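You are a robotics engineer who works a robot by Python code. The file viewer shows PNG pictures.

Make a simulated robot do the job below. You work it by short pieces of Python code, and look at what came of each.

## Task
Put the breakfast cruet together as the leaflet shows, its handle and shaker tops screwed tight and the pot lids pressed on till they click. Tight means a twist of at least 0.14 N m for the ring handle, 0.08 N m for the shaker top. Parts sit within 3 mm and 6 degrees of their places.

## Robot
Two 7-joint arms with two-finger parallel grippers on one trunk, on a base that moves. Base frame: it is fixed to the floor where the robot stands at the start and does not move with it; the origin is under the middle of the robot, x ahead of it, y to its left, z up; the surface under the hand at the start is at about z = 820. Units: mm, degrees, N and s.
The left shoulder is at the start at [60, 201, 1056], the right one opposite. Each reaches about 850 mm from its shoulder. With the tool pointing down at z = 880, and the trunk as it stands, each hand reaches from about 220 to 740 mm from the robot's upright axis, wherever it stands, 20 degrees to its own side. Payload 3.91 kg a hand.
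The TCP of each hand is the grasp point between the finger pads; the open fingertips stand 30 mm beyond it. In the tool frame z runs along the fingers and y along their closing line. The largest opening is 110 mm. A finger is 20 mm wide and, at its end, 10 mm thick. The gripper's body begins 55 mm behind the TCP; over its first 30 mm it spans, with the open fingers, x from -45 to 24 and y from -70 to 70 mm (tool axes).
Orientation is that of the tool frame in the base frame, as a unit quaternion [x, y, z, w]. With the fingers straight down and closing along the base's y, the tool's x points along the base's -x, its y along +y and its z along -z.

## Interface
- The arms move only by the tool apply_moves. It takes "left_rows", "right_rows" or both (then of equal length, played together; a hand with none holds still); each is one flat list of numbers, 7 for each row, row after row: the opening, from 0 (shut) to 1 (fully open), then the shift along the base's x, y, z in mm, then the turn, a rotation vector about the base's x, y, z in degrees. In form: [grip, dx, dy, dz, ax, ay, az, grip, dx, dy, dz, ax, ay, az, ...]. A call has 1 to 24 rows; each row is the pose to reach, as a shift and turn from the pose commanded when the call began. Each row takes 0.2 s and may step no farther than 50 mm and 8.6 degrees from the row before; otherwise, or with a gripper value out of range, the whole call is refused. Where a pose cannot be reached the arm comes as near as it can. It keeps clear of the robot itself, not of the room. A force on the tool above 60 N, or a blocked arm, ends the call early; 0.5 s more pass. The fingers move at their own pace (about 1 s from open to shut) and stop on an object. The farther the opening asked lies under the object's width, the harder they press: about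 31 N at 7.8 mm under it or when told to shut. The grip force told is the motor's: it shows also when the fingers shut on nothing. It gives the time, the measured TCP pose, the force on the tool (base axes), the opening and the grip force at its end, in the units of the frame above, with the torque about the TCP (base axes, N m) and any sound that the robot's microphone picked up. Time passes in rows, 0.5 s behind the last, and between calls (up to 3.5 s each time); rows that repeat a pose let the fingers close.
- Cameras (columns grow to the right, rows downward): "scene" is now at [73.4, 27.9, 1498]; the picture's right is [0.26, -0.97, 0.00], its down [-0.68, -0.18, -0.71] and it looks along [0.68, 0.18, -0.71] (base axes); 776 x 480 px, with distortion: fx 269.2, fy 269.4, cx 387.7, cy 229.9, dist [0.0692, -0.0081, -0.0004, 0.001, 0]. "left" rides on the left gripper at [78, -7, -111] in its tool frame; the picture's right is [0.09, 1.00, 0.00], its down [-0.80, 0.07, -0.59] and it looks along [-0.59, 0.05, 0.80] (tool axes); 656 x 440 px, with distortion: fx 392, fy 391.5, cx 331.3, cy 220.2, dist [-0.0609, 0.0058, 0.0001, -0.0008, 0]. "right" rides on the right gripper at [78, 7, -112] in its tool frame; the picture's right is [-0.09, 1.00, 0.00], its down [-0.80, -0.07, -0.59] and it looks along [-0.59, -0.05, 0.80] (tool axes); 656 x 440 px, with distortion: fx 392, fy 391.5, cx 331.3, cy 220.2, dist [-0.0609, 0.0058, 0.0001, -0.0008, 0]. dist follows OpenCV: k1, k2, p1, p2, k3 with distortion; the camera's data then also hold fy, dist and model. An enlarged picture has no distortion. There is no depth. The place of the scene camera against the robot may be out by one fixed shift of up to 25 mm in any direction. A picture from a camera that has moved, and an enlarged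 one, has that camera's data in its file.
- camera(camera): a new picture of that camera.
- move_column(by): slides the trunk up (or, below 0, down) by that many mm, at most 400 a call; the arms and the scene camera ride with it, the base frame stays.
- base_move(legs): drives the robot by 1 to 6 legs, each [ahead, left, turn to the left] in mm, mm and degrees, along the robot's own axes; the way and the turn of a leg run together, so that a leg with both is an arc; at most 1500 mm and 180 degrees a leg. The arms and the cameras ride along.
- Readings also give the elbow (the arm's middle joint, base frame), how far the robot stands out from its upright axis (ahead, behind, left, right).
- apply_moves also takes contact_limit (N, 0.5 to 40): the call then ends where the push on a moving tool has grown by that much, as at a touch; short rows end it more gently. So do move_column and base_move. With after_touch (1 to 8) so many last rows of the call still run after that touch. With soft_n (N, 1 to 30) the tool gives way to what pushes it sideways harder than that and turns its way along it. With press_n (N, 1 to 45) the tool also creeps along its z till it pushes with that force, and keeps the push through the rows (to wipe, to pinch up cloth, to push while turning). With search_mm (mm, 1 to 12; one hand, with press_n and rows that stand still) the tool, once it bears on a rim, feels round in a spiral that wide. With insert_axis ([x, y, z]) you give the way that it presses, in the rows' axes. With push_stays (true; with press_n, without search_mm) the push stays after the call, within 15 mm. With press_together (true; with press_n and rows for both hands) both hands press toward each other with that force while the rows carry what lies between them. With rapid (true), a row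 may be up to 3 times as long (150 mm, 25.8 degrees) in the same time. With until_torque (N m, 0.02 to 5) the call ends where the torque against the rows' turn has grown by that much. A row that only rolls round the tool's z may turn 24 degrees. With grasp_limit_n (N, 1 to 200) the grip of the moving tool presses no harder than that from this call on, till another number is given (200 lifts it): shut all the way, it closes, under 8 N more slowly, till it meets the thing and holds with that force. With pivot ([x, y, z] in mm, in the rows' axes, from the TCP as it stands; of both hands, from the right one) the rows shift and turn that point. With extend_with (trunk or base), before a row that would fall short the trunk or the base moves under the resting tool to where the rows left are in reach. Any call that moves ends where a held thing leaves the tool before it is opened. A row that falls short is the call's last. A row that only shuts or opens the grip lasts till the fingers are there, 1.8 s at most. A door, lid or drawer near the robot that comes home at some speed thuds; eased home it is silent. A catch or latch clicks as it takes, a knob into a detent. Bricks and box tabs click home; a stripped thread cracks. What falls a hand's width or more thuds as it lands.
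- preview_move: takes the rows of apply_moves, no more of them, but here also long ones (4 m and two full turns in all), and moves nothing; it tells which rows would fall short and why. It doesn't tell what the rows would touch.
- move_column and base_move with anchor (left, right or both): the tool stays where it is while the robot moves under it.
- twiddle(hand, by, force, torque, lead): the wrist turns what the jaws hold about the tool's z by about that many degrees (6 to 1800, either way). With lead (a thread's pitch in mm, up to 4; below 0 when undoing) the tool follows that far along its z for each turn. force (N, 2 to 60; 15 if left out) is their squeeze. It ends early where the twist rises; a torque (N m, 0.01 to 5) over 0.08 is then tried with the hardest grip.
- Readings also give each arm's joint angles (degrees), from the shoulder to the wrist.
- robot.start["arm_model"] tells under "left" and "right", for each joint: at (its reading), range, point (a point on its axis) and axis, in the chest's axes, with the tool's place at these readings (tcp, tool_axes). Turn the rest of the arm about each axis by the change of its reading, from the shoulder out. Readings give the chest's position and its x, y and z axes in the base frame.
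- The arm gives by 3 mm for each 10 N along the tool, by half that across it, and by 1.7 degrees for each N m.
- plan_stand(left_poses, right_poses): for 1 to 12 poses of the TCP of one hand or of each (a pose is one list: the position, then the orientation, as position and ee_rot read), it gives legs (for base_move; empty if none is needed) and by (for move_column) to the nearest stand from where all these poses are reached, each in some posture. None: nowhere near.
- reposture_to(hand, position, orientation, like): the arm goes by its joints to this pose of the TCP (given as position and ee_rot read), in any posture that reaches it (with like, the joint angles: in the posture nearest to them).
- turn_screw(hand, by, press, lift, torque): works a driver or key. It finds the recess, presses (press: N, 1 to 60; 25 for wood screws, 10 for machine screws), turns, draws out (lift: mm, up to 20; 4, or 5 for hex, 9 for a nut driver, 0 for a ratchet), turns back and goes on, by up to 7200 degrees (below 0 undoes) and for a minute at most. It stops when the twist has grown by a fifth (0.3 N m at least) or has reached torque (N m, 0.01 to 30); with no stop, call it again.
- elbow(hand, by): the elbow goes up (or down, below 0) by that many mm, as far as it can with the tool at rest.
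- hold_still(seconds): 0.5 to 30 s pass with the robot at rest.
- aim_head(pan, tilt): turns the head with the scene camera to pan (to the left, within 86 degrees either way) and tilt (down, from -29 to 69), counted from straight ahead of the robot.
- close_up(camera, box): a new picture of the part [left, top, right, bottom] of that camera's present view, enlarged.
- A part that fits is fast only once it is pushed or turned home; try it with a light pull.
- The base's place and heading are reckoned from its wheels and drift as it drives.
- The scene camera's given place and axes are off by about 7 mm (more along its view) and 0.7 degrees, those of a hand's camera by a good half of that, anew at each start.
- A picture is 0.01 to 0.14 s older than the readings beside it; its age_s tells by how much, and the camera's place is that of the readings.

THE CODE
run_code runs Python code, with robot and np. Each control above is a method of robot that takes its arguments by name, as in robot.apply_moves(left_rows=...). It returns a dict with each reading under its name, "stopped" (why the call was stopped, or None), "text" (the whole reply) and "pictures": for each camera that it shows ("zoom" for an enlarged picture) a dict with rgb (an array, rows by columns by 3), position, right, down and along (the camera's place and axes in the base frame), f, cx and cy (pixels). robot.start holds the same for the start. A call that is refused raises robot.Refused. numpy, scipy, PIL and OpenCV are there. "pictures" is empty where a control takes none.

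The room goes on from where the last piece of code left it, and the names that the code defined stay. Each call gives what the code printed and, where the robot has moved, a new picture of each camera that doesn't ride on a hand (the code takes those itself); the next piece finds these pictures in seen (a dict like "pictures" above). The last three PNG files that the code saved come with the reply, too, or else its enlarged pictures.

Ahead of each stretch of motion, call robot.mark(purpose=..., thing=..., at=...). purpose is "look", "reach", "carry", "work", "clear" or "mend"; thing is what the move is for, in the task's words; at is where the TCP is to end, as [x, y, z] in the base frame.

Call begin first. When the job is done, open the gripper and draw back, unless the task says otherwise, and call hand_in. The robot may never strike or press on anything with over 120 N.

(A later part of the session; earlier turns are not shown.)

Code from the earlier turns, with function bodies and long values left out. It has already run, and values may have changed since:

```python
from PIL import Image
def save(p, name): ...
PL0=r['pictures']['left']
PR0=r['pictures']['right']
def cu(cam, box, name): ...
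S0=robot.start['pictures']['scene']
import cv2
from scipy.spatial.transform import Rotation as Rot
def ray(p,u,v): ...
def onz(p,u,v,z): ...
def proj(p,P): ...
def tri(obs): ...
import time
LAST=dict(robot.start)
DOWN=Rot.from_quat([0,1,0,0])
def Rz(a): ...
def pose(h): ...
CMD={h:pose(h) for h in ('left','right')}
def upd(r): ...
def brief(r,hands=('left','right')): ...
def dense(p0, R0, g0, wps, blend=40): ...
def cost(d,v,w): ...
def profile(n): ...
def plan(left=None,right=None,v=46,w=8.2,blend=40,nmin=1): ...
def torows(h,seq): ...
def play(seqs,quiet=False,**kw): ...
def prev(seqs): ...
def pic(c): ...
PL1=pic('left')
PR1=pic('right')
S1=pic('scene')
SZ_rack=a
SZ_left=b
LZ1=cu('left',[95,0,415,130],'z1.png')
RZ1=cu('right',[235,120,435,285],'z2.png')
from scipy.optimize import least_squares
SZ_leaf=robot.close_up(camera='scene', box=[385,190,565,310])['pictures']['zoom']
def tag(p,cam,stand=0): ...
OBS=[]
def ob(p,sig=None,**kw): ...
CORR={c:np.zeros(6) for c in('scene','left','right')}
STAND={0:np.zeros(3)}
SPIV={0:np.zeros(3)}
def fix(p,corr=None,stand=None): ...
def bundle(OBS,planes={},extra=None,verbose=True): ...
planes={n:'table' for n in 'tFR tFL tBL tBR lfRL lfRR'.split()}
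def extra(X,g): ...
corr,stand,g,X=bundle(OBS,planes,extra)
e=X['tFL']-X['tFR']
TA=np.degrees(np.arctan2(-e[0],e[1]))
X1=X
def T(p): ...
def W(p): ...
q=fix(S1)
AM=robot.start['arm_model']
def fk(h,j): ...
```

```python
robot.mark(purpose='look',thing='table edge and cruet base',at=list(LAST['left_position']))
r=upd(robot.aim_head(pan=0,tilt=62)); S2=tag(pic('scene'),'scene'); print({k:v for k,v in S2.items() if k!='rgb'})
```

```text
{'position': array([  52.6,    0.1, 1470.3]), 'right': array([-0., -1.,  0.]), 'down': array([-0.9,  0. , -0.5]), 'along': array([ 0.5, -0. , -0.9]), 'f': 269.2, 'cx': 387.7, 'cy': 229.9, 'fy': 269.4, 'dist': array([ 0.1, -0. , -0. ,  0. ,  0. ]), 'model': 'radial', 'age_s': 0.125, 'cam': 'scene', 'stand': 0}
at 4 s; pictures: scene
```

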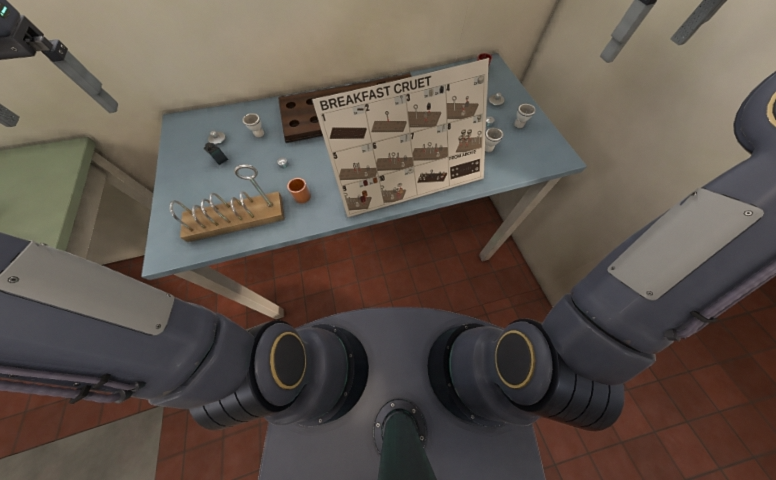

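```python
S2a=tag(cu('scene',[265,60,425,160],'z1.png'),'scene')
S2b=tag(cu('scene',[160,105,320,245],'z2.png'),'scene')
S2c=tag(cu('scene',[250,290,550,480],'z3.png'),'scene')
```

```text
at 4 s; pictures: z1.png, z2.png, z3.png
```

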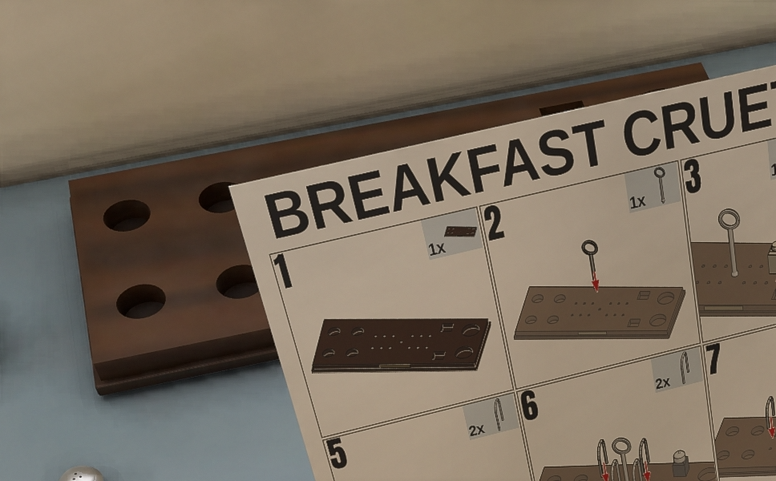

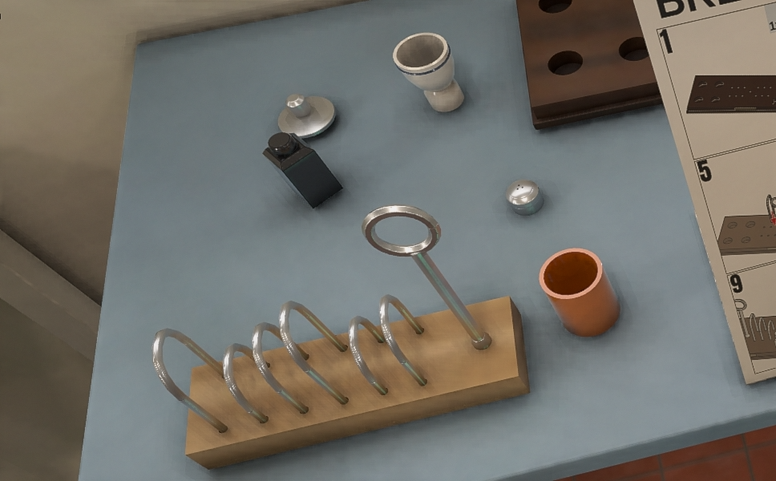

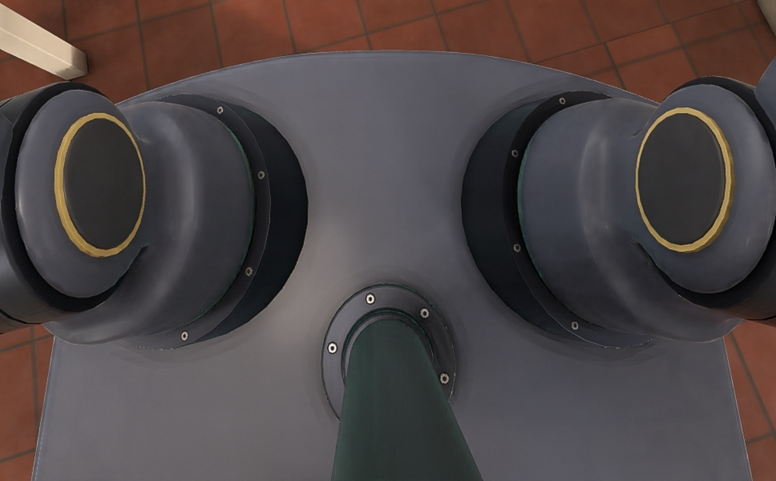

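```python
ob(S2b,rFL=(187,456),rFR=(520,358),rBR=(511,297),rBL=(191,366),collar=(482,341),ring=(402,229),potO=(571,274),hf1=(222,429),hf2=(263,419),hf3=(304,410),hf4=(344,401),hf5=(384,392),hf6=(423,383),hb6=(420,331),hb4=(343,349),topL=(522,189),pepper=(283,140),lidL=(295,100),cupL=(421,51),bFL=(531,107),e1=(565,63),n1=(666,40),n5=(705,170),lfBL=(748,384))
ob(S2a,bBL=(69,182),bFL=(95,363),e1=(141,301),e2=(127,215),lfTL=(230,184),n1=(282,271),n3=(693,176),bBR=(702,64))
ob(SZ_left,e1=(585,173),e2=(594,75),e3=(705,171),e4=(706,74))
ob(S2,tFR=(583,167),tFL=(143,274),tBL=(163,111),lfTR=(490,58),lfBR=(483,179))
OBS=[o for o in OBS if o[1]!='n7']
planes.update({n:'board' for n in 'e1 e2 e3 e4 bBR'.split()})
CORR['shift']=np.zeros(6)
def fix(p,corr=None,stand=None):
    CC=(CORR if corr is None else corr); c=CC[p['cam']]
    M=np.stack([p['right'],p['down'],p['along']],1).astype(float)
    U,_,Vt=np.linalg.svd(M); M=U@Vt
    pos=np.array(p['position'],float)+M@c[:3]; M=M@Rot.from_rotvec(np.radians(c[3:])).as_matrix()
    if p['cam']=='scene': pos=pos+Rz(p.get('head',0)).apply(CC['shift'][:3])
    if stand is not None:
        s=stand[p['stand']]; Z=Rz(s[2]).as_matrix(); pv=SPIV[p['stand']]
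        pos=Z@(pos-pv)+pv+[s[0],s[1],0]; M=Z@M
    q=dict(p); q.update(position=pos,right=M[:,0],down=M[:,1],along=M[:,2]); return q
def bundle(OBS,planes={},extra=None,verbose=True,X0d={}):
    names=sorted({o[1] for o in OBS}); cams=list(CORR); st=[s for s in STAND if s!=0]
    groups=sorted(set(planes[n] for n in names if n in planes))
    X0=[]
    for n in names:
        oo=[(fix(o[0],None,STAND),*o[2]) for o in OBS if o[1]==n]
        X0.append(X0d[n] if n in X0d else (tri(oo)[0] if len(oo)>1 and n not in planes else onz(*oo[0],840)))
    x0=np.concatenate([CORR[c] for c in cams]+[STAND[s] for s in st]+[[840.]*len(groups)]+X0)
    def unpack(x):
        corr={c:x[6*i:6*i+6] for i,c in enumerate(cams)}; k=6*len(cams)
        stand={0:np.zeros(3)}; stand.update({s:x[k+3*i:k+3*i+3] for i,s in enumerate(st)}); k+=3*len(st)
        g=dict(zip(groups,x[k:k+len(groups)])); k+=len(groups)
        return corr,stand,g,dict(zip(names,x[k:].reshape(-1,3)))
    byp={}
    for o in OBS: byp.setdefault(id(o[0]),[]).append(o)
    def res(x,det=False):
        corr,stand,g,X=unpack(x); out=[];D=[]
        for oo in byp.values():
            q=fix(oo[0][0],corr,stand); uv=proj(q,[X[o[1]] for o in oo])
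            for o,e in zip(oo,uv):
                s=o[3] or max(0.9,q['f']/600)
                out+=list((e-o[2])/s); D.append((q['cam'],round(q['f']),o[1],(e-o[2])))
        for c in cams:
            out+=list(corr[c][:3]/{'scene':5,'shift':12}.get(c,3))+list(corr[c][3:]/(0.6 if c=='scene' else 0.35))
        for s in st: out+=list(stand[s]/[15,15,1.5])
        for n in names:
            if n in planes: out.append((X[n][2]-g[planes[n]])/0.3)
            else: out.append((X[n][2]-900)/2000)
        if extra: out+=list(extra(X,g))
        return D if det else np.array(out)
    s=least_squares(res,x0,loss='soft_l1',f_scale=1.5,x_scale='jac',max_nfev=60)
    corr,stand,g,X=unpack(s.x)
    if verbose:
        print('cost',s.cost,{k:np.round(v,2).tolist() for k,v in corr.items()},stand,{k:round(float(v),1) for k,v in g.items()})
        for d in res(s.x,True):
            if np.abs(d[3]).max()>2.5*max(1,d[1]/600): print('  resid',d)
    return corr,stand,g,X
corr,stand,g,X=bundle(OBS,planes,extra,X0d=X1); CORR.update(corr); X1=X
for n in 'bFL bBL bBR e1 e2 e3 e4 ring collar hf1 hb1 tFL tFR lfBL lfBR lfTL lfTR pepper lidL cupL potO topL'.split(): print(n,T(X[n]))
q=fix(S2c); 
for z in (830,860,890): print(z,[onz(q,*uv,z)[:2] for uv in [(115,106),(240,63),(385,50),(540,65),(660,103),(55,338),(33,479),(724,340),(751,479),(388,356),(308,205),(461,205)]])
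for z in (750,800,850,900): print(z,[onz(fix(S1),*uv,z)[:2] for uv in [(340,423),(400,427),(460,447),(508,478)]],[onz(q,*uv,z)[:2] for uv in [(240,63),(385,50),(540,65)]])
print('sq',T(onz(fix(S2a),560,105,g['board'])))
```

```text
cost 55.00559509989027 {'scene': [-0.9, 0.13, -0.29, -0.47, -0.34, 0.63], 'left': [-3.14, 1.11, -0.64, -0.23, -0.04, -0.24], 'right': [6.36, -1.82, 0.74, 0.08, 0.12, -0.12], 'shift': [5.11, 13.96, 7.36, 0.0, 0.0, -0.0]} {0: array([0., 0., 0.])} {'board': 844.1, 'cup': 880.0, 'lid': 847.1, 'rack': 845.1, 'table': 822.0, 'top': 845.0}
  resid ('left', 392, 'rFR', array([-0.2,  5.2]))
  resid ('scene', 941, 'rFR', array([-0.6, 18.8]))
bFL [793.5 141.8 844.1]
bBL [980.7 141.1 844.1]
bBR [ 979.5 -338.3  844.1]
e1 [843.  105.4 844.1]
e2 [933.1 104.6 844.1]
e3 [843.9  36.7 844.1]
e4 [932.9  36.4 844.1]
ring [540.8 205.8 985. ]
collar [541.6 205.6 847.4]
hf1 [517.6 404.8 845.1]
hb1 [567.6 404.7 845.1]
tFL [436.  523.1 822. ]
tFR [ 434.1 -709.5  822. ]
lfBL [458.5  11.1 825.2]
lfBR [ 475.4 -406.   827.6]
lfTL [ 610.6   18.1 1082.9]
lfTR [ 626.7 -402.  1083.1]
pepper [776.1 347.6 876.3]
lidL [861.8 353.9 847.1]
cupL [851.  224.8 880. ]
potO [564.5 124.2 874.5]
topL [695.8 161.3 845. ]
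830 [array([145.4, 230.9]), array([180.5, 125.1]), array([190.5,  -3.8]), array([ 176. , -140.1]), array([ 143.2, -239. ]), array([-21. , 251.6]), array([-103.4,  251.6]), array([ -25.9, -252.5]), array([-106.3, -251.6]), array([-34. ,  -0.2]), array([67.4, 62. ]), array([ 66.3, -62.2])]
860 [array([141.3, 220.9]), array([174.8, 120. ]), array([184.3,  -2.9]), array([ 170.5, -132.9]), array([ 139.2, -227.3]), array([-17.4, 240.6]), array([-96. , 240.6]), array([ -22. , -240.1]), array([ -98.8, -239.3]), array([-29.8,   0.5]), array([66.9, 59.8]), array([ 65.9, -58.6])]
890 [array([137.2, 210.9]), array([169.1, 114.9]), array([178.1,  -2. ]), array([ 165. , -125.7]), array([ 135.3, -215.5]), array([-13.8, 229.7]), array([-88.5, 229.7]), array([ -18.2, -227.7]), array([ -91.2, -226.9]), array([-25.5,   1.2]), array([66.5, 57.7]), array([ 65.5, -55.1])]
750 [array([173.6, 189.3]), array([200.9,  56. ]), array([202.3, -75. ]), array([ 181.3, -168.9])] [array([195.7, 138.7]), array([206.9,  -6.1]), array([ 190.7, -159.2])]
800 [array([167.3, 179.6]), array([192.8,  55.1]), array([194.1, -67.2]), array([ 174.5, -154.9])] [array([186.2, 130.2]), array([196.6,  -4.6]), array([ 181.5, -147.3])]
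850 [array([161. , 169.9]), array([184.7,  54.2]), array([185.9, -59.5]), array([ 167.7, -140.9])] [array([176.7, 121.7]), array([186.3,  -3.2]), array([ 172.4, -135.3])]
900 [array([154.7, 160.1]), array([176.6,  53.3]), array([177.7, -51.7]), array([ 160.9, -126.9])] [array([167.2, 113.2]), array([176.1,  -1.8]), array([ 163.2, -123.3])]
sq [ 963.1 -221.5  844.1]
at 4 s; pictures: none, as the robot has not moved
```

```python
def sync():
    for h in CMD: CMD[h]=pose(h)
robot.mark(purpose='reach',thing='ring handle',at=[float(v) for v in X['ring']])
r=upd(robot.move_column(by=90)); sync(); brief(r); print(r['chest position'])
sq=plan(left=[([191,525,1240],Rz(-80)*DOWN,0.45)],right=[([500,-320,1300],Rz(10)*DOWN,0.7)])
prev(sq)
r=play(sq); print(r['chest position'], r['trunk travel left (down, up)'])
PL2=tag(pic('left'),'left'); save(PL2,'l.png')
```

```text
t=6.1 stopped=None
 left p=[ 397.4  478.5 1310.7] ypr=[15.5  0.   0.1] F=[-0.2 -0.7 -0.5] T=[0.04, 0.02, 0.04] w=109.9 ff=0.0 j=[ 12.3  12.  -12.9  57.3 -15.8 101.8 -13.7] el=[ 129.4  329.3 1449.9]
 right p=[ 516.7 -389.4 1318.7] ypr=[15.5  0.1 -0.1] F=[-0.3  0.3 -0.5] T=[-0.02, 0.02, 0.02] w=110.2 ff=0.0 j=[ 13.9  31.7  21.5  34.5 -34.2 113.3 -25.4] el=[ 233.9 -339.8 1403.8]
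[0.9, 0.3, 1146.2]
every row is in reach
t=10.2 stopped=None
 left p=[ 191.6  522.8 1238.1] ypr=[-79.7   0.2   0.1] F=[-0.3 -0.5  0.1] T=[0.0, -0.01, -0.02] w=49.4 ff=0.2 j=[  20.2  -13.6  -27.    90.7  -19.8   86.4 -128.5] el=[ -17.1  290.2 1464.8]
 right p=[ 499.6 -319.3 1301. ] ypr=[10.3 -0.3  0.1] F=[ 0.4  0.3 -0.5] T=[-0.01, 0.03, 0.02] w=77.1 ff=0.0 j=[ 11.1  24.1  22.1  54.4 -29.6 104.3  -8. ] el=[ 196.1 -332.6 1426.7]
[2.0, 0.4, 1145.7] [-590.0, 0.0]
at 10 s; pictures: scene, l.png
```

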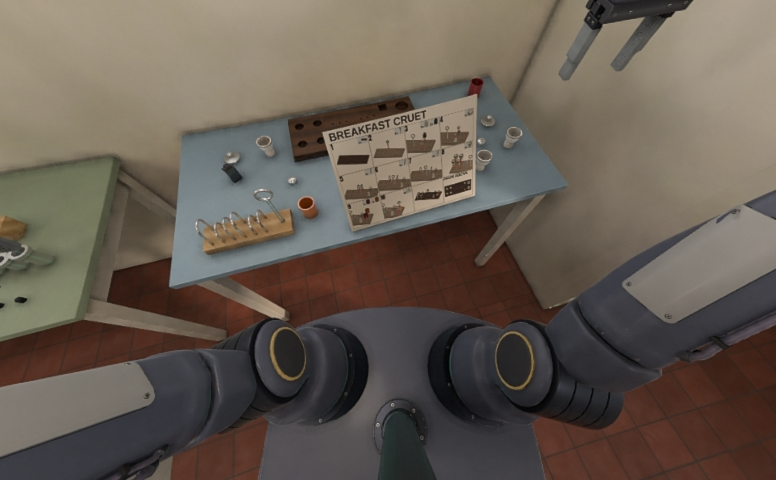

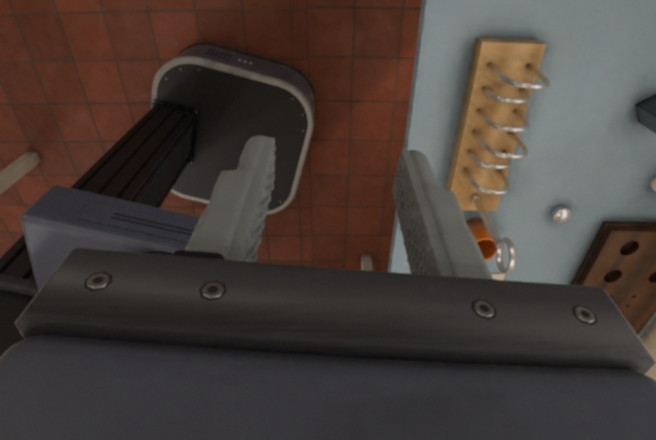

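```python
LZ2=tag(cu('left',[0,150,270,290],'z1.png'),'left')
q=fix(PL2)
def ony(p,u,v,y):
    o,d=ray(p,u,v); return o+d*(y-o[1])/d[1]
for uv in [(53,185),(120,200),(195,217),(22,216),(100,230),(180,246)]: print(uv,ony(q,*uv,240))
for uv in [(313,115),(300,200),(200,58),(152,100)]: print(uv,onz(q,*uv,200))
```

```text
(53, 185) [-123.   240.   916.5]
(120, 200) [-33.4 240.  917.2]
(195, 217) [ 68.9 240.  918.7]
(22, 216) [-121.1  240.   986.7]
(100, 230) [-30.1 240.  982.3]
(180, 246) [ 67.6 240.  981. ]
(313, 115) [230.1 143.  200. ]
(300, 200) [ 261.3 -173.7  200. ]
(200, 58) [-121.1  223.7  200. ]
(152, 100) [-253.4   61.8  200. ]
at 10 s; pictures: z1.png
```

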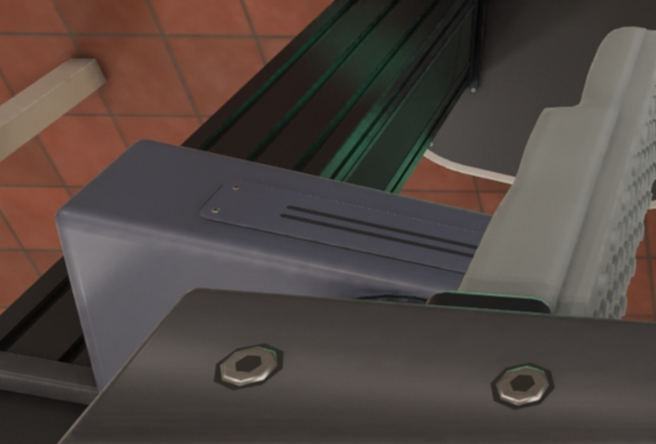

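```python
def leg_to(dT,lT,thT,off=(0,0,0)):
    x,y,h=LAST['robot x, y, heading']; tgt=W([dT,lT,0])-[off[0],off[1],0]; dh=thT+TA-off[2]-h
    v=Rz(-h-dh/2).apply(tgt-[x,y,0]); k=np.sinc(np.radians(dh)/2/np.pi)
    return [float(v[0]/k),float(v[1]/k),float(dh)]
lg=leg_to(290,-260,-5); print(lg)
robot.mark(purpose='reach',thing='ring handle',at=[float(v) for v in X['ring']])
r=upd(robot.base_move(legs=[lg])); sync(); print(r['text'])
SID=1; STAND[1]=np.zeros(3); SPIV[1]=np.array(list(LAST['robot x, y, heading'][:2])+[0.])
def tg(p,cam):
    p['cam']=cam; p['stand']=SID; p['head']=LAST['robot x, y, heading'][2]
    if cam!='scene': p['tcp']=pose(cam)
    return p
def shot(cam,name=None):
    p=tg(pic(cam),cam)
    if name: save(p,name)
    return p
def zoom(cam,box,name=None):
    p=tg(robot.close_up(camera=cam,box=[int(b) for b in box])['pictures']['zoom'],cam)
    if name: save(p,name)
    return p
S3=shot('scene'); PL3=shot('left','l.png'); PR3=shot('right','r.png')
```

```text
[331.61611451002, -205.45455166982012, 10.313067000417732]
time: 13.2
left_position: [447.3, 374.2, 1240.3]
left_ee_rot: [0.567, 0.823, 0.0, -0.001]
left_contact_force: [-0.1, 0.1, -0.8]
left_wrist_torque: [-0.01, -0.05, 0.04]
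left_width: 49.4
left_finger_force: 0.1
left_joint angles: [20.2, -13.7, -27.0, 90.7, -19.8, 86.4, -128.5]
left_elbow: [290.7, 104.3, 1464.6]
right_position: [904.6, -396.7, 1300.0]
right_ee_rot: [-0.182, 0.983, 0.001, 0.002]
right_contact_force: [0.7, 1.0, 0.0]
right_wrist_torque: [0.03, 0.03, 0.05]
right_width: 77.1
right_finger_force: 0.0
right_joint angles: [11.0, 24.1, 22.1, 54.4, -29.5, 104.3, -8.0]
right_elbow: [610.6, -466.8, 1426.1]
trunk travel left (down, up): [-590.0, 0.0]
robot x, y, heading: [355.8, -177.6, 10.7]
stands out: [546.0, 287.0, 625.0, 403.0]
chest position: [356.5, -175.8, 1146.3]
chest axes: [[0.9829, 0.1841, -0.001], [-0.1841, 0.9829, -0.0003], [0.0009, 0.0004, 1.0]]
head pan, tilt: [-0.1, 61.9]
at 13 s; pictures: scene, l.png, r.png
```

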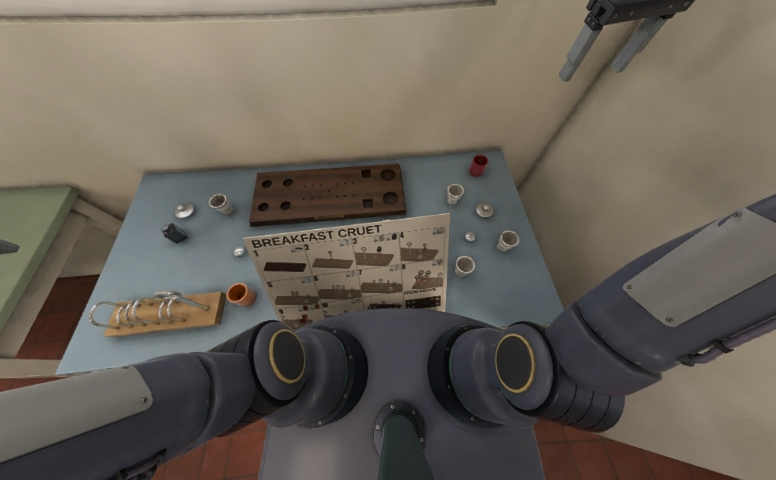

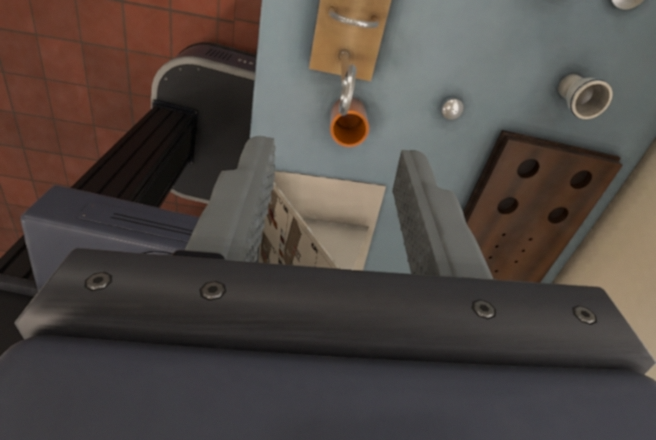

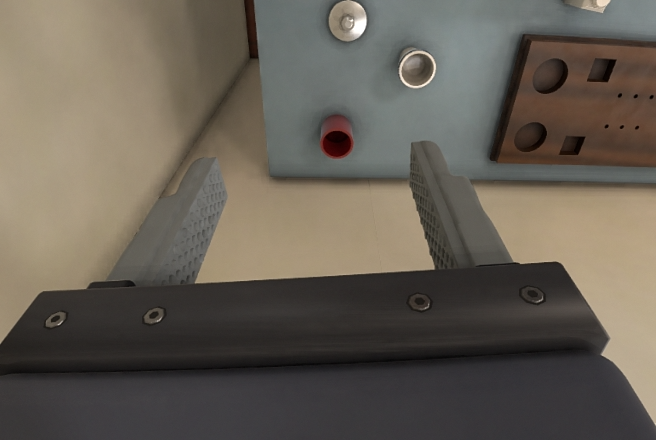

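```python
S3a=zoom('scene',[243,158,335,230],'z1.png')
S3b=zoom('scene',[320,156,412,228],'z2.png')
R3a=zoom('right',[480,0,656,175],'z3.png')
```

```text
at 13 s; pictures: z1.png, z2.png, z3.png
```

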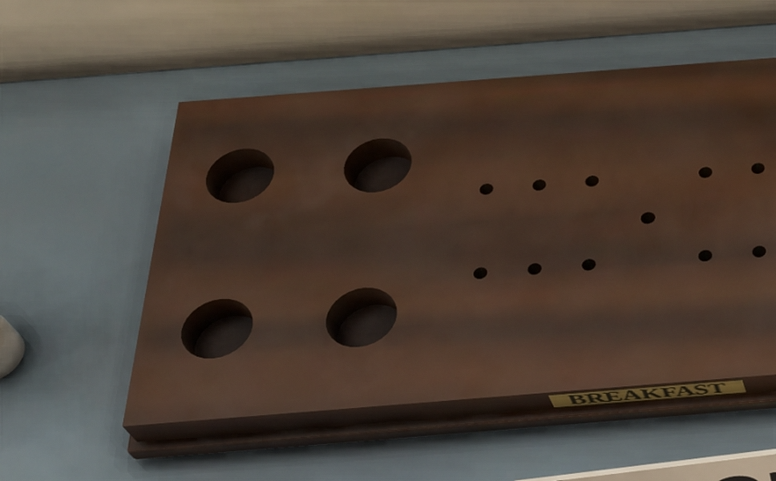

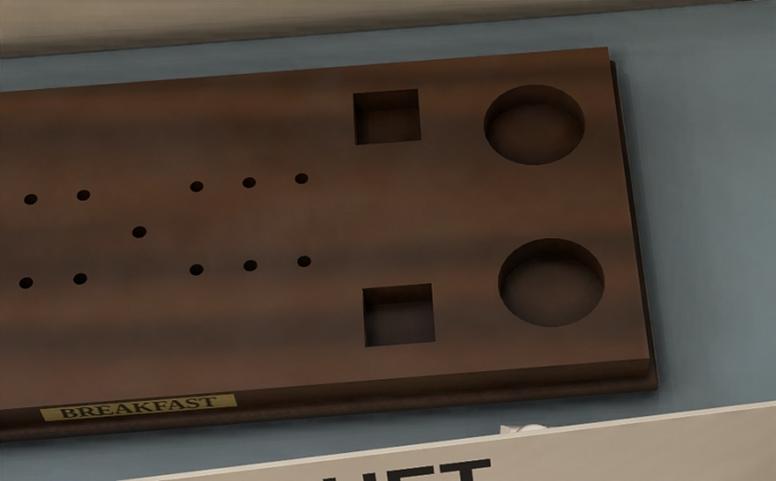

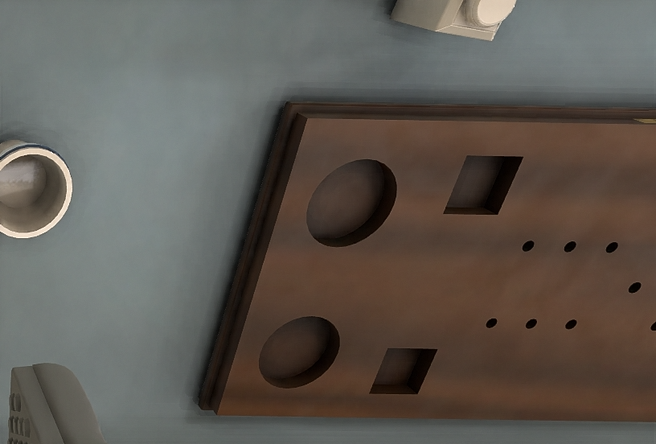

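```python
L3a=zoom('left',[260,0,480,150],'z1.png')
S3c=zoom('scene',[80,240,270,345],'z2.png')
S3d=zoom('scene',[420,145,540,285],'z3.png')
```

```text
at 13 s; pictures: z1.png, z2.png, z3.png
```

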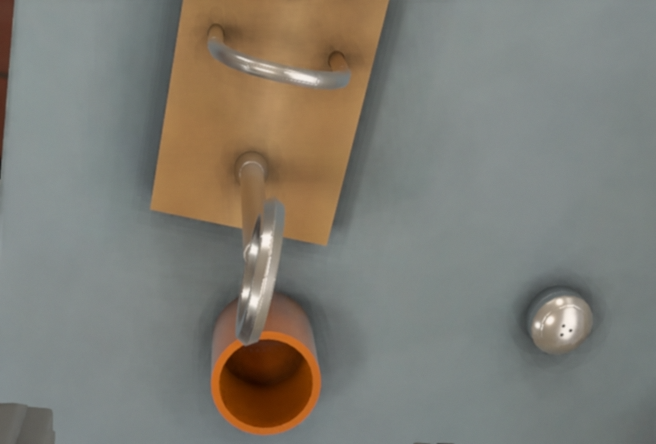

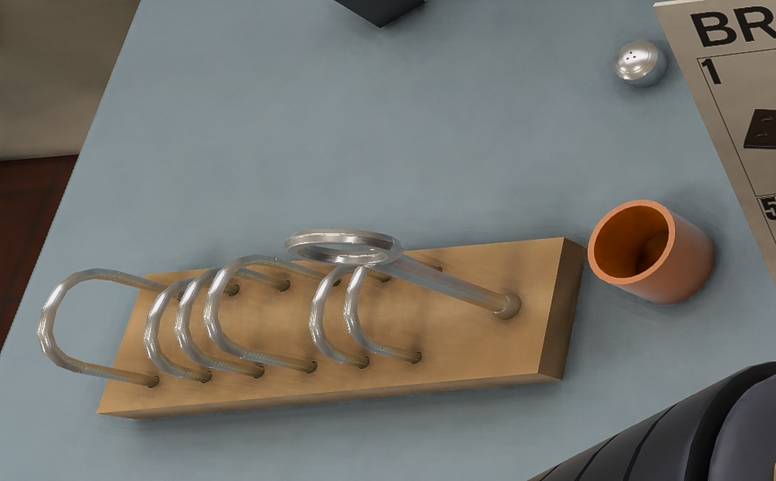

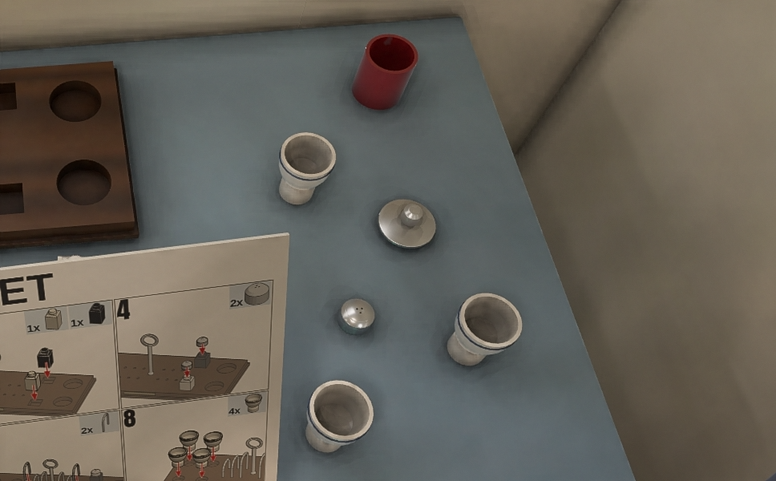

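```python
L3b=zoom('left',[440,60,656,290],'z1.png')
def blob(p,u,v,r=12):
    im=cv2.cvtColor(p['rgb'],cv2.COLOR_RGB2GRAY).astype(float); u0,v0=int(round(u)),int(round(v))
    a,b=max(0,v0-r),max(0,u0-r); w=im[a:v0+r+1,b:u0+r+1]
    bg=np.median(np.concatenate([w[0],w[-1],w[:,0],w[:,-1]])); lo=np.percentile(w,2)
    m=np.clip((bg-w)/(bg-lo)*2-0.5,0,1); m[m<0.15]=0
    yy,xx=np.mgrid[:w.shape[0],:w.shape[1]]
    return (float((m*xx).sum()/m.sum()+b),float((m*yy).sum()/m.sum()+a))
def obh(p,r=12,**kw):
    for n,uv in kw.items():
        c=blob(p,*uv,r)
        if np.hypot(c[0]-uv[0],c[1]-uv[1])>2.5: print('far',n,uv,c)
        OBS.append((p,n,c,None))
obh(S3a,b1=(486,189),b2=(539,185),b3=(592,181),b4=(705,172),b5=(758,168),f1=(480,273),f2=(534.5,269),f3=(589,264.5),f4=(705,255.5),f5=(759,251.5),c0=(648,217.5))
ob(S3a,bBL=(179,102),bFL=(124,426),e1=(217,328),e2=(240,176),e3=(361.5,317),e4=(378,165))
obh(S3b,b2=(30.5,199),b3=(83.5,195),b4=(196.5,186.5),b5=(249,182.5),b6=(301.5,178.5),f2=(26,283),f3=(80,278.5),f4=(196.5,270),f5=(250.5,265.5),f6=(304,261),c0=(139,232))
ob(S3b,sB_BL=(353,93),sB_BR=(417.5,88.5),sB_FR=(421.5,139.5),sB_FL=(356,145),sF_BL=(362,288.5),sF_BR=(431.5,283),sF_FR=(435.5,341.5),sF_FL=(365.5,347),pB=(534.5,124.5),pF=(551.5,282),bBR=(607,47),bFR=(649,358))
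ob(R3a,bFR=(307,119),bBR=(217,414),pF=(352,203),pB=(299.5,352),sF_FR=(466.5,155.5),sF_FL=(523,156.5),sF_BL=(498,214.5),sF_BR=(443,213.5),sB_FR=(389.5,348.5),sB_FL=(437,349),sB_BL=(417,394),sB_BR=(370,393),cupR3=(24,193))
obh(R3a,f6=(528,246),f5=(570,246.5),f4=(612,247),b6=(491,323),b5=(531,323.5),b4=(571,324),c0=(635,287))
ob(PR3,potR=(338,144),lidR=(347,23),tBR=(270,177))
ob(S3d,potR=(391,52),cupR3=(308,156),lidR=(412,210),topR=(358,309),cupR2=(491,321),cupR1=(340,409),lfTR=(289,234))
ob(S3c,rFL=(97,413),rFR=(538,373),rBR=(563,237),rBL=(146,274),collar=(507,305),ring=(343,246),potO=(631,241),topL=(633,58),lfTL=(654,3),hf1=(153,381),hf2=(205,376),hf3=(258,372),hf4=(311,367),hf5=(364,362),hf6=(417,357),hb2=(234,290),hb3=(284,285),n1=(711,73))
ob(L3a,rFR=(150,208),rBR=(327,246),collar=(252,168),ring=(260,272),potO=(267,382),topL=(566,330),hf6=(216,33),hb6=(337,59))
ob(PL3,lfRL=(385,186),lfBL=(274,173))
planes.update({n:'board' for n in 'bFR b1 b2 b3 b4 b5 b6 f1 f2 f3 f4 f5 f6 c0 sB_BL sB_BR sB_FR sB_FL sF_BL sF_BR sF_FR sF_FL pB pF'.split()})
planes.update(hb2='rack',hb3='rack',cupR3='cup',potR='pot',potO='pot')
```

```text
at 13 s; pictures: z1.png
```

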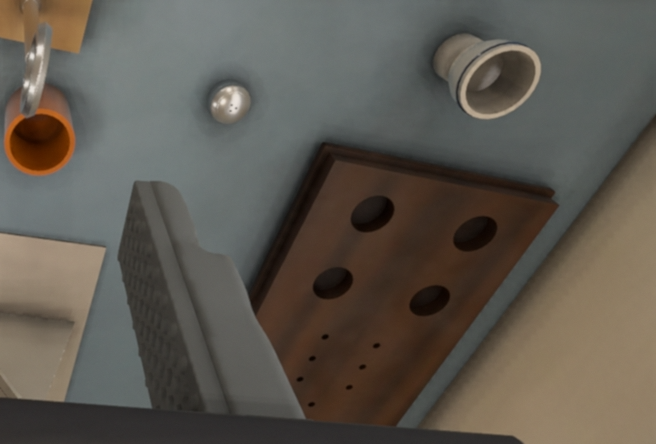

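```python
ob(L3b,bFL=(334,159),bBL=(556,206),e1=(372.5,213.5),e2=(475,233.5),e3=(333,283),e4=(429.5,300.5),cupL=(500,81),topL=(234,106),potO=(39,143),lfRL=(106,247))
obh(L3b,r=7,f1=(325,337),f2=(312,358),f3=(300,379),b1=(376,345.5),b2=(362,367),b3=(349,387))
OBS=[o for o in OBS if not(o[1]=='rFR' and (o[0] is S2b or o[0] is PL0))]
def extra(X,g): return [(X['lfTL'][2]-X['lfTR'][2])/1]
t0=time.time()
corr,stand,g,X=bundle(OBS,planes,extra,X0d=X1); CORR.update(corr); STAND.update(stand); X1=X; print(time.time()-t0)
for n in X: print(n,T(X[n]),end='; ')
```

```text
cost 78.16022769393382 {'scene': [-2.59, 0.12, -1.76, -0.36, -0.26, 0.63], 'left': [-2.98, 0.74, 1.08, -0.1, -0.06, -0.37], 'right': [5.94, -1.74, -1.68, 0.22, 0.12, -0.29], 'shift': [4.92, 13.2, 4.07, -0.0, 0.0, 0.0]} {0: array([0., 0., 0.]), 1: array([-7.8,  0. , -0. ])} {'board': 845.8, 'cup': 877.0, 'lid': 844.4, 'pot': 873.8, 'rack': 844.3, 'table': 819.4, 'top': 836.6}
  resid ('left', 392, 'lfBL', array([-9.6, -2. ]))
169.3041172027588
b1 [909.  -19.  845.8]; b2 [908.9 -44.8 845.8]; b3 [908.8 -70.7 845.8]; b4 [ 909.3 -126.2  845.8]; b5 [ 909.3 -152.2  845.8]; b6 [ 909.3 -178.3  845.8]; bBL [977.9 139.  845.8]; bBR [ 978.  -338.1  845.8]; bFL [790.  140.9 845.8]; bFR [ 789.8 -337.7  845.8]; c0 [884.4 -98.2 845.8]; collar [541.3 205.7 846.2]; cupL [853.8 225.2 877. ]; cupR1 [ 582.5 -472.5  877.1]; cupR2 [ 647.3 -610.   877. ]; cupR3 [ 824.7 -499.   877. ]; e1 [840.2 104.4 845.8]; e2 [929.9 103.6 845.8]; e3 [840.   36.3 845.8]; e4 [929.6  35.7 845.8]; f1 [859.2 -18.7 845.8]; f2 [859.2 -44.5 845.8]; f3 [859.1 -70.3 845.8]; f4 [ 859.5 -126.   845.8]; f5 [ 859.4 -152.   845.8]; f6 [ 859.4 -178.1  845.8]; hb1 [566.9 404.  844.3]; hb2 [566.4 372.7 844.3]; hb3 [566.7 343.6 844.3]; hb4 [566.9 314.2 844.2]; hb5 [566.4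 283.4 844.3]; hb6 [566.5 253.6 844.3]; hf1 [517.1 403.8 844.2]; hf2 [516.9 373.6 844.3]; hf3 [516.7 343.4 844.3]; hf4 [516.8 313.5 844.3]; hf5 [516.7 283.2 844.3]; hf6 [516.7 253.6 844.3]; lfBL [457.8  11.2 825.3]; lfBR [ 473.6 -405.9  827.4]; lfRL [648.8  17.8 819.5]; lfRR [ 665.8 -398.5  819.4]; lfTL [ 607.    18.  1084.3]; lfTR [ 624.  -399.8 1084.3]; lidL [863.  353.9 844.4]; lidR [ 775.7 -590.   844.4]; n1 [ 586.7    4.6 1051.3]; n3 [ 597.1 -197.4 1050.3]; n5 [543.    1.2 976. ]; n8 [ 546.5 -293.   986.5]; n9 [493.1  -1.9 903.5]; pB [ 931.4 -296.   845.8]; pF [ 835.7 -295.6  845.8]; pepper [776.1 347.3 874.7]; potO [564.6 123.8 873.7]; potR [ 937.7 -601.5  873.8]; rBL [582.2 430.1 844.2]; rBR [580.8 180.6 844.3]; rFL [501.7 429.7 844.2]; rFR [501.1 181.  844.3]; ring [540.9 205.8 983.3]; sB_BL [ 960.7 -206.   845.8]; sB_BR [ 960.4 -238.5  845.8]; sB_FL [ 927.7 -206.   845.8]; sB_FR [ 927.8 -237.9  845.8]; sF_BL [ 841.  -205.1  845.8]; sF_BR [ 840.9 -238.5  845.8]; sF_FL [ 807.9 -205.4  845.8]; sF_FR [ 807.9 -238.5  845.8]; tBL [1036.3  521.2  819.4]; tBR [1027.8 -714.9  819.4]; tFL [436.7 523.1 819.4]; tFR [ 433.4 -711.9  819.4]; topL [703.  162.5 836.5]; topR [ 685.6 -520.6  836.6];
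at 13 s; pictures: none, as the robot has not moved
```

```python
from PIL import ImageDraw
def F(p): return fix(p,None,STAND)
def toread(P,sid=None):   # map -> reading frame
    sid=SID if sid is None else sid; s=STAND[sid]; pv=SPIV[sid]
    return Rz(-s[2]).apply(np.array(P,float)-pv-[s[0],s[1],0])+pv
def tomap(P,sid=None):
    sid=SID if sid is None else sid; s=STAND[sid]; pv=SPIV[sid]
    return Rz(s[2]).apply(np.array(P,float)-pv)+pv+[s[0],s[1],0]
def TR(p): return toread(W(p))      # table coords -> reading frame
def RT(p): return T(tomap(p))
def TROT(yaw,tilt=0): return Rz(TA-STAND[SID][2]+yaw)*Rot.from_euler('y',-tilt,degrees=True)*DOWN
def overlay(p,curves,name,scale=1,crop=None,raw=False):
    im=Image.fromarray(p['rgb']); q=p if raw else F(p)
    if crop is None: crop=(0,0,im.width,im.height)
    im=im.crop(crop); im=im.resize((int(im.width*scale),int(im.height*scale)),Image.BICUBIC); d=ImageDraw.Draw(im)
    cols=['lime','red','cyan','yellow','magenta']
    for i,c in enumerate(curves):
        uv=(proj(q,c)+0.5-crop[:2])*scale-0.5
        if len(uv)==1: d.ellipse([uv[0,0]-2,uv[0,1]-2,uv[0,0]+2,uv[0,1]+2],outline=cols[i%5])
        else: d.line([tuple(x) for x in uv],fill=cols[i%5],width=1)
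    if name: im.save(name)
    return im
def circ(c,r,a=(1,0,0),b=(0,1,0),t0=0,t1=360):
    t=np.radians(np.linspace(t0,t1,60))[:,None]; return np.array(c,float)+r*(np.cos(t)*np.array(a)+np.sin(t)*np.array(b))
for p,a,b in [(L3a,(274,203),(247,341)),(LZ1,(85,172),(201,174)),(S3c,(286,243),(403,249)),(SZ_rack,(395,114),(508,126))]:
    A=T(onz(F(p),*a,983.3));B=T(onz(F(p),*b,983.3)); e=A-B; print(A,B,np.linalg.norm(e),np.degrees(np.arctan(-e[0]/e[1])))
HL=[403.9,373.5,343.5,313.7,283.3,253.6]
def hoop(l,h,d=541.8,z0=844.3):
    return np.vstack([[d+25,l,z0],circ([d,l,z0+h-25],25,(1,0,0),(0,0,1),0,180),[d-25,l,z0]])
HH=[88,56,72,88,56,72]
cv=[W(hoop(l,h)) for l,h in zip(HL,HH)]+[W(circ([541,205.8,983.3],r,Rz(-5).apply([0,1,0]),(0,0,1))) for r in (19,26)]+[W([[541,205.8,844],[541,205.8,960]])]
overlay(SZ_rack,cv,'z1.png',1.5,(0,60,600,420)); overlay(S3c,cv,'z2.png',1.6,(20,200,600,430)); overlay(L3a,cv,'z3.png',1.5,(120,0,420,400))
```

```text
[540.7 228.3 983.3] [541.7 182.2 983.3] 46.110824403763274 1.2349131771930728
[543.3 180.6 983.3] [539.2 230.6 983.3] 50.2025810802828 4.647336448705136
[545.3 234.7 983.3] [536.9 176.3 983.3] 59.02354153186045 -8.191655579924609
[543.6 229.9 983.3] [536.1 181.  983.3] 49.480826868719184 -8.725410363968033
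at 13 s; pictures: z1.png, z2.png, z3.png
```

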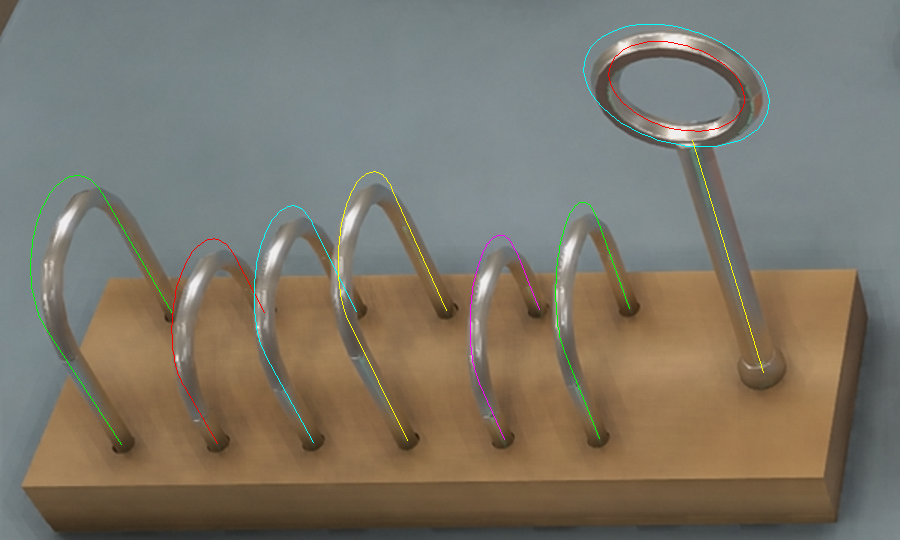

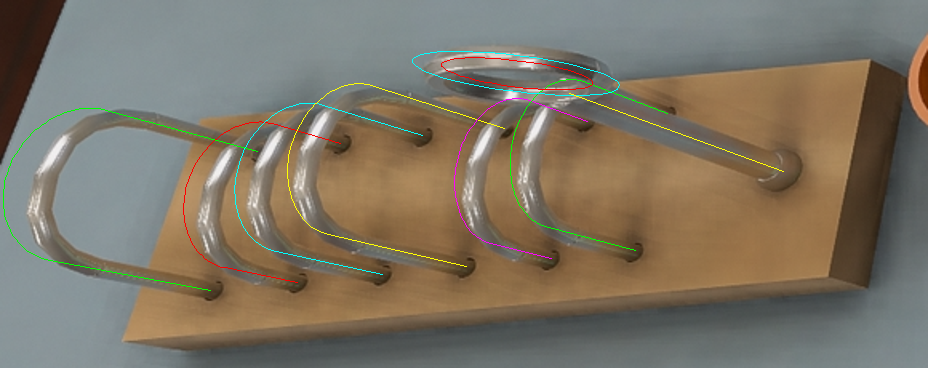

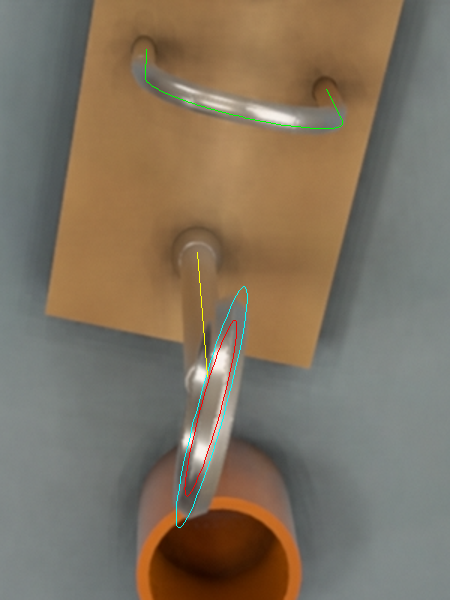

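```python
def tool_pts(p,pts):
    c,R=p['tcp']; return tomap(c+R.apply(np.array(pts,float)),p['stand'])
def fingers(p,w):
    return [tool_pts(p,[[-10,s*w/2,-30],[-10,s*w/2,30],[10,s*w/2,30],[10,s*w/2,-30]]) for s in(-1,1)]+[tool_pts(p,[[10,s*w/2,30],[10,s*(w/2+10),30],[10,s*(w/2+10),10]]) for s in(-1,1)]
ringT=np.array([541.0,205.8,983.3])
robot.mark(purpose='reach',thing='ring handle',at=[float(v) for v in TR([541,205.8,990])])
sq=plan(left=[(TR([541,205.8,1100]),TROT(-90),0.32),(TR([541,205.8,1055]),TROT(-90),0.3)])
r=play(sq); print(RT(r['left_position']))
PL4=shot('left'); L4=zoom('left',[230,20,430,200])
cv=[W(circ(ringT,r_,(0,1,0),(0,0,1))) for r_ in (17,23)]+[W([[541,205.8,844],[541,205.8,960]])]+fingers(PL4,r['left_width'])
overlay(L4,cv,'z1.png',1.5); overlay(PL4,cv,'l.png')
```

```text
t=15.4 stopped=None
 left p=[ 474.   340.  1054.9] ypr=[-74.5   0.    0.2] F=[0.5 0.5 0. ] T=[0.02, 0.01, 0.0] w=37.8 ff=0.1 j=[  20.9   -2.1  -34.5  117.1  -16.6   48.9 -131.5] el=[ 345.1  143.5 1464.7]
[ 539.5  205.6 1054.9]
at 15 s; pictures: scene, z1.png, l.png
```

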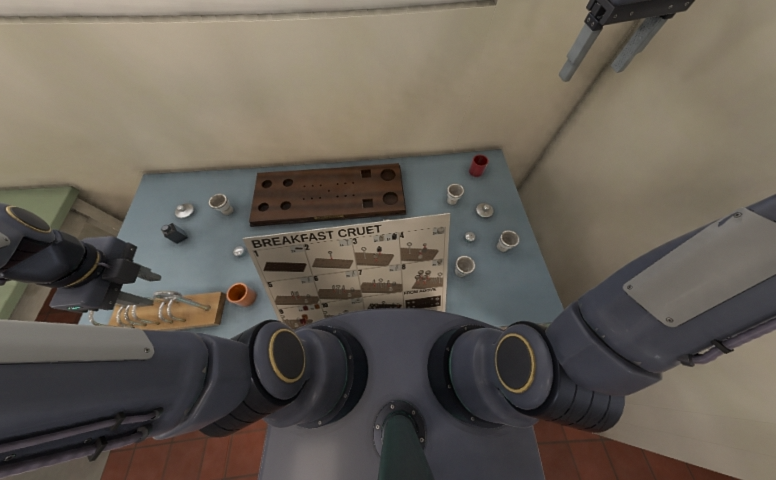

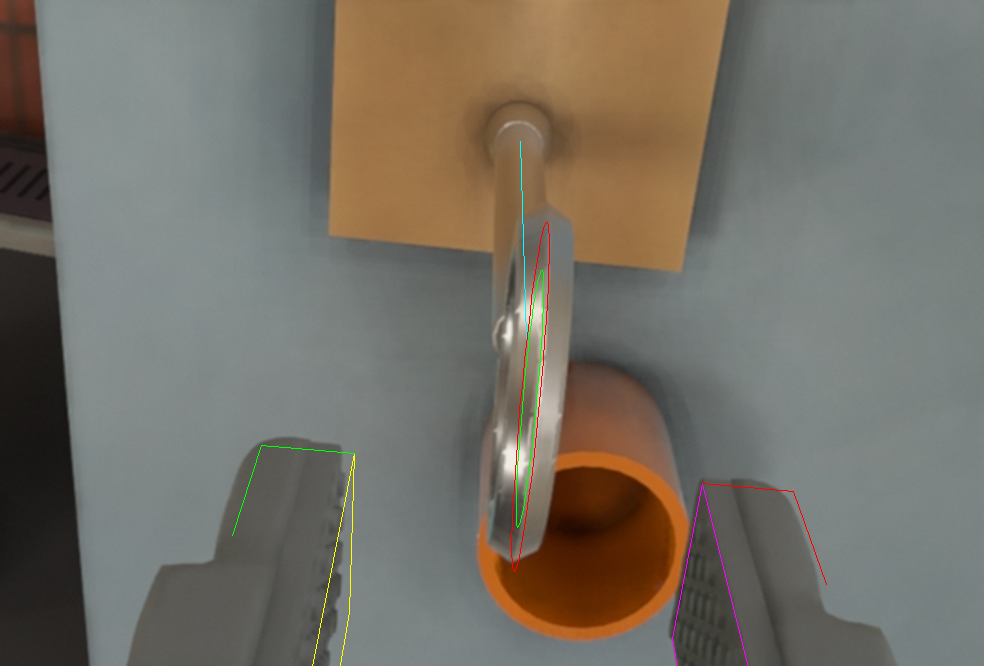

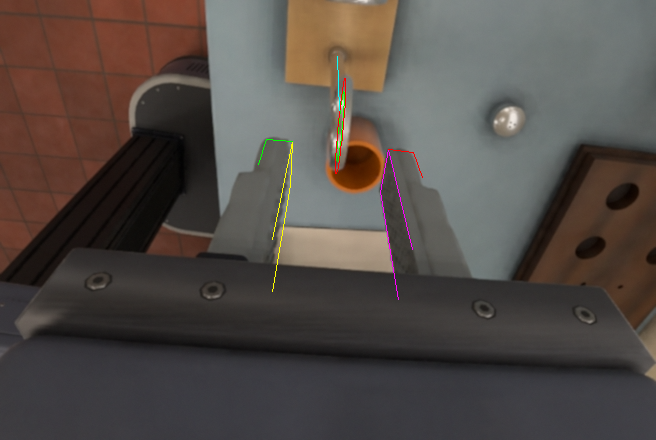

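```python
def go(h,wps,v=46,w=8.2,blend=40,nmin=1,tail=[],quiet=False,resync=True,**kw):
    if resync: CMD[h]=pose(h)
    sq=plan(**{h:wps},v=v,w=w,blend=blend,nmin=nmin)
    e=sq[h][-1]
    for g_ in tail: sq[h].append((e[0],e[1],g_))
    r=play(sq,quiet=quiet,**kw)
    if not quiet: print('  T:',RT(r[h+'_position']), [l for l in r['text'].split('\n') if any(k in l.lower() for k in('sound','click','thud','crack','heard','short','search','felt','touch','twist'))])
    return r
r=go('left',[(TR([541,205.8,990]),TROT(-90),0.3)],v=25,tail=[0.0])
print(r['text'])
PL5=shot('left','l.png')
```

```text
t=17.4 stopped=None
 left p=[476.  341.2 990.5] ypr=[-74.9   0.2  -0. ] F=[-0.8  0.2 -0.6] T=[-0.02, 0.0, 0.01] w=8.7 ff=30.9 j=[  25.7    9.5  -35.9  119.9   -7.7   35.  -140.3] el=[ 402.3  180.9 1450.6]
  T: [541.7 206.2 990.5] []
time: 17.4
left_position: [476.0, 341.2, 990.5]
left_ee_rot: [0.608, 0.794, -0.001, -0.001]
left_contact_force: [-0.8, 0.2, -0.6]
left_wrist_torque: [-0.02, 0.0, 0.01]
left_width: 8.7
left_finger_force: 30.9
left_joint angles: [25.7, 9.5, -35.9, 119.9, -7.7, 35.0, -140.3]
left_elbow: [402.3, 180.9, 1450.6]
right_position: [904.8, -396.6, 1299.9]
right_ee_rot: [-0.182, 0.983, 0.001, 0.002]
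right_contact_force: [0.6, -0.1, 0.3]
right_wrist_torque: [0.02, 0.0, 0.0]
right_width: 77.1
right_finger_force: 0.1
right_joint angles: [11.1, 24.0, 22.1, 54.5, -29.5, 104.3, -7.9]
right_elbow: [608.5, -464.0, 1425.7]
left joints allow a turn about the tool's z of: [30.0, -360.0]
trunk travel left (down, up): [-590.0, 0.0]
robot x, y, heading: [355.7, -177.6, 10.7]
stands out: [547.0, 287.0, 589.0, 403.0]
chest position: [356.9, -175.7, 1146.3]
chest axes: [[0.9829, 0.1841, -0.0014], [-0.1841, 0.9829, -0.0003], [0.0013, 0.0005, 1.0]]
head pan, tilt: [-0.1, 61.9]
at 17 s; pictures: scene, l.png
```

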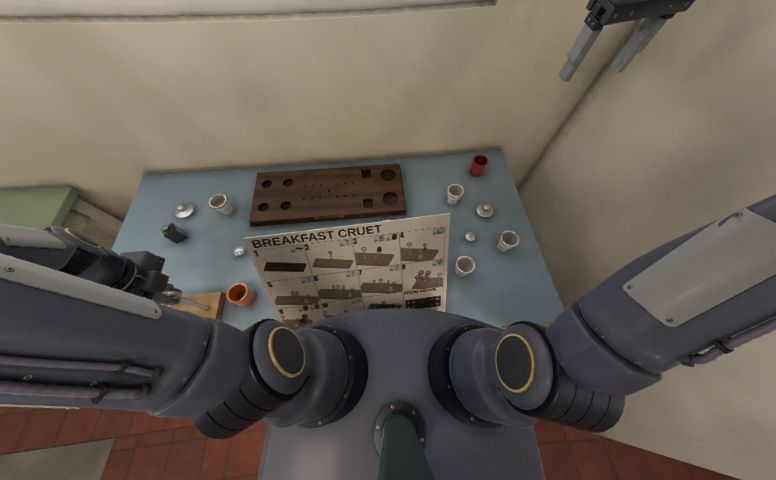

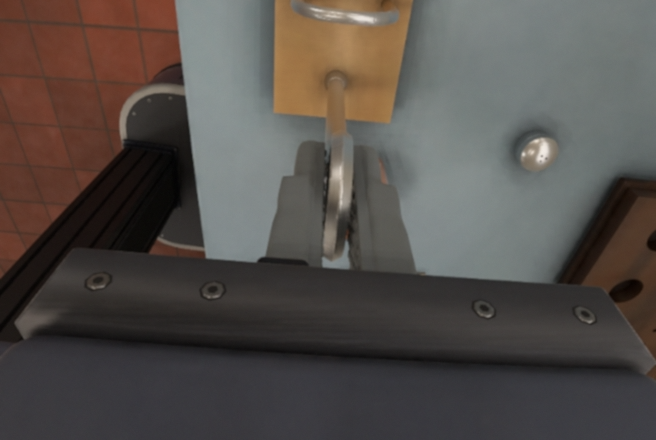

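```python
c0=T(X['c0'])
robot.mark(purpose='carry',thing='ring handle',at=[float(v) for v in TR([c0[0],c0[1],1005])])
p=RT(LAST['left_position'])
r=go('left',[(TR([p[0],p[1],1025]),TROT(-90),0),(TR([p[0]+5,p[1],1065]),TROT(-80),0),(TR([750,170,1070]),TROT(30),0),(TR([c0[0]-10,c0[1]+20,1050]),TROT(135),0),(TR([c0[0],c0[1],1022]),TROT(150),0)],blend=50)
print([l for l in r['text'].split('\n') if 'allow' in l])
PL6=shot('left','l.png'); L6=zoom('left',[270,30,400,130],'z1.png'); S6=zoom('scene',[295,165,360,205],'z2.png')
```

```text
t=24.7 stopped=None
 left p=[ 886.3  136.9 1020.1] ypr=[165.2   0.1  -0.2] F=[-0.2 -0.3 -1.3] T=[-0.02, -0.01, 0.02] w=8.7 ff=30.9 j=[-30.2  58.4 -54.8  72.8  27.3  64.5 136.8] el=[ 635.6    5.6 1364. ]
  T: [ 883.8  -98.9 1020.1] []
["left joints allow a turn about the tool's z of: [350.0, -50.0]"]
at 25 s; pictures: scene, l.png, z1.png, z2.png
```

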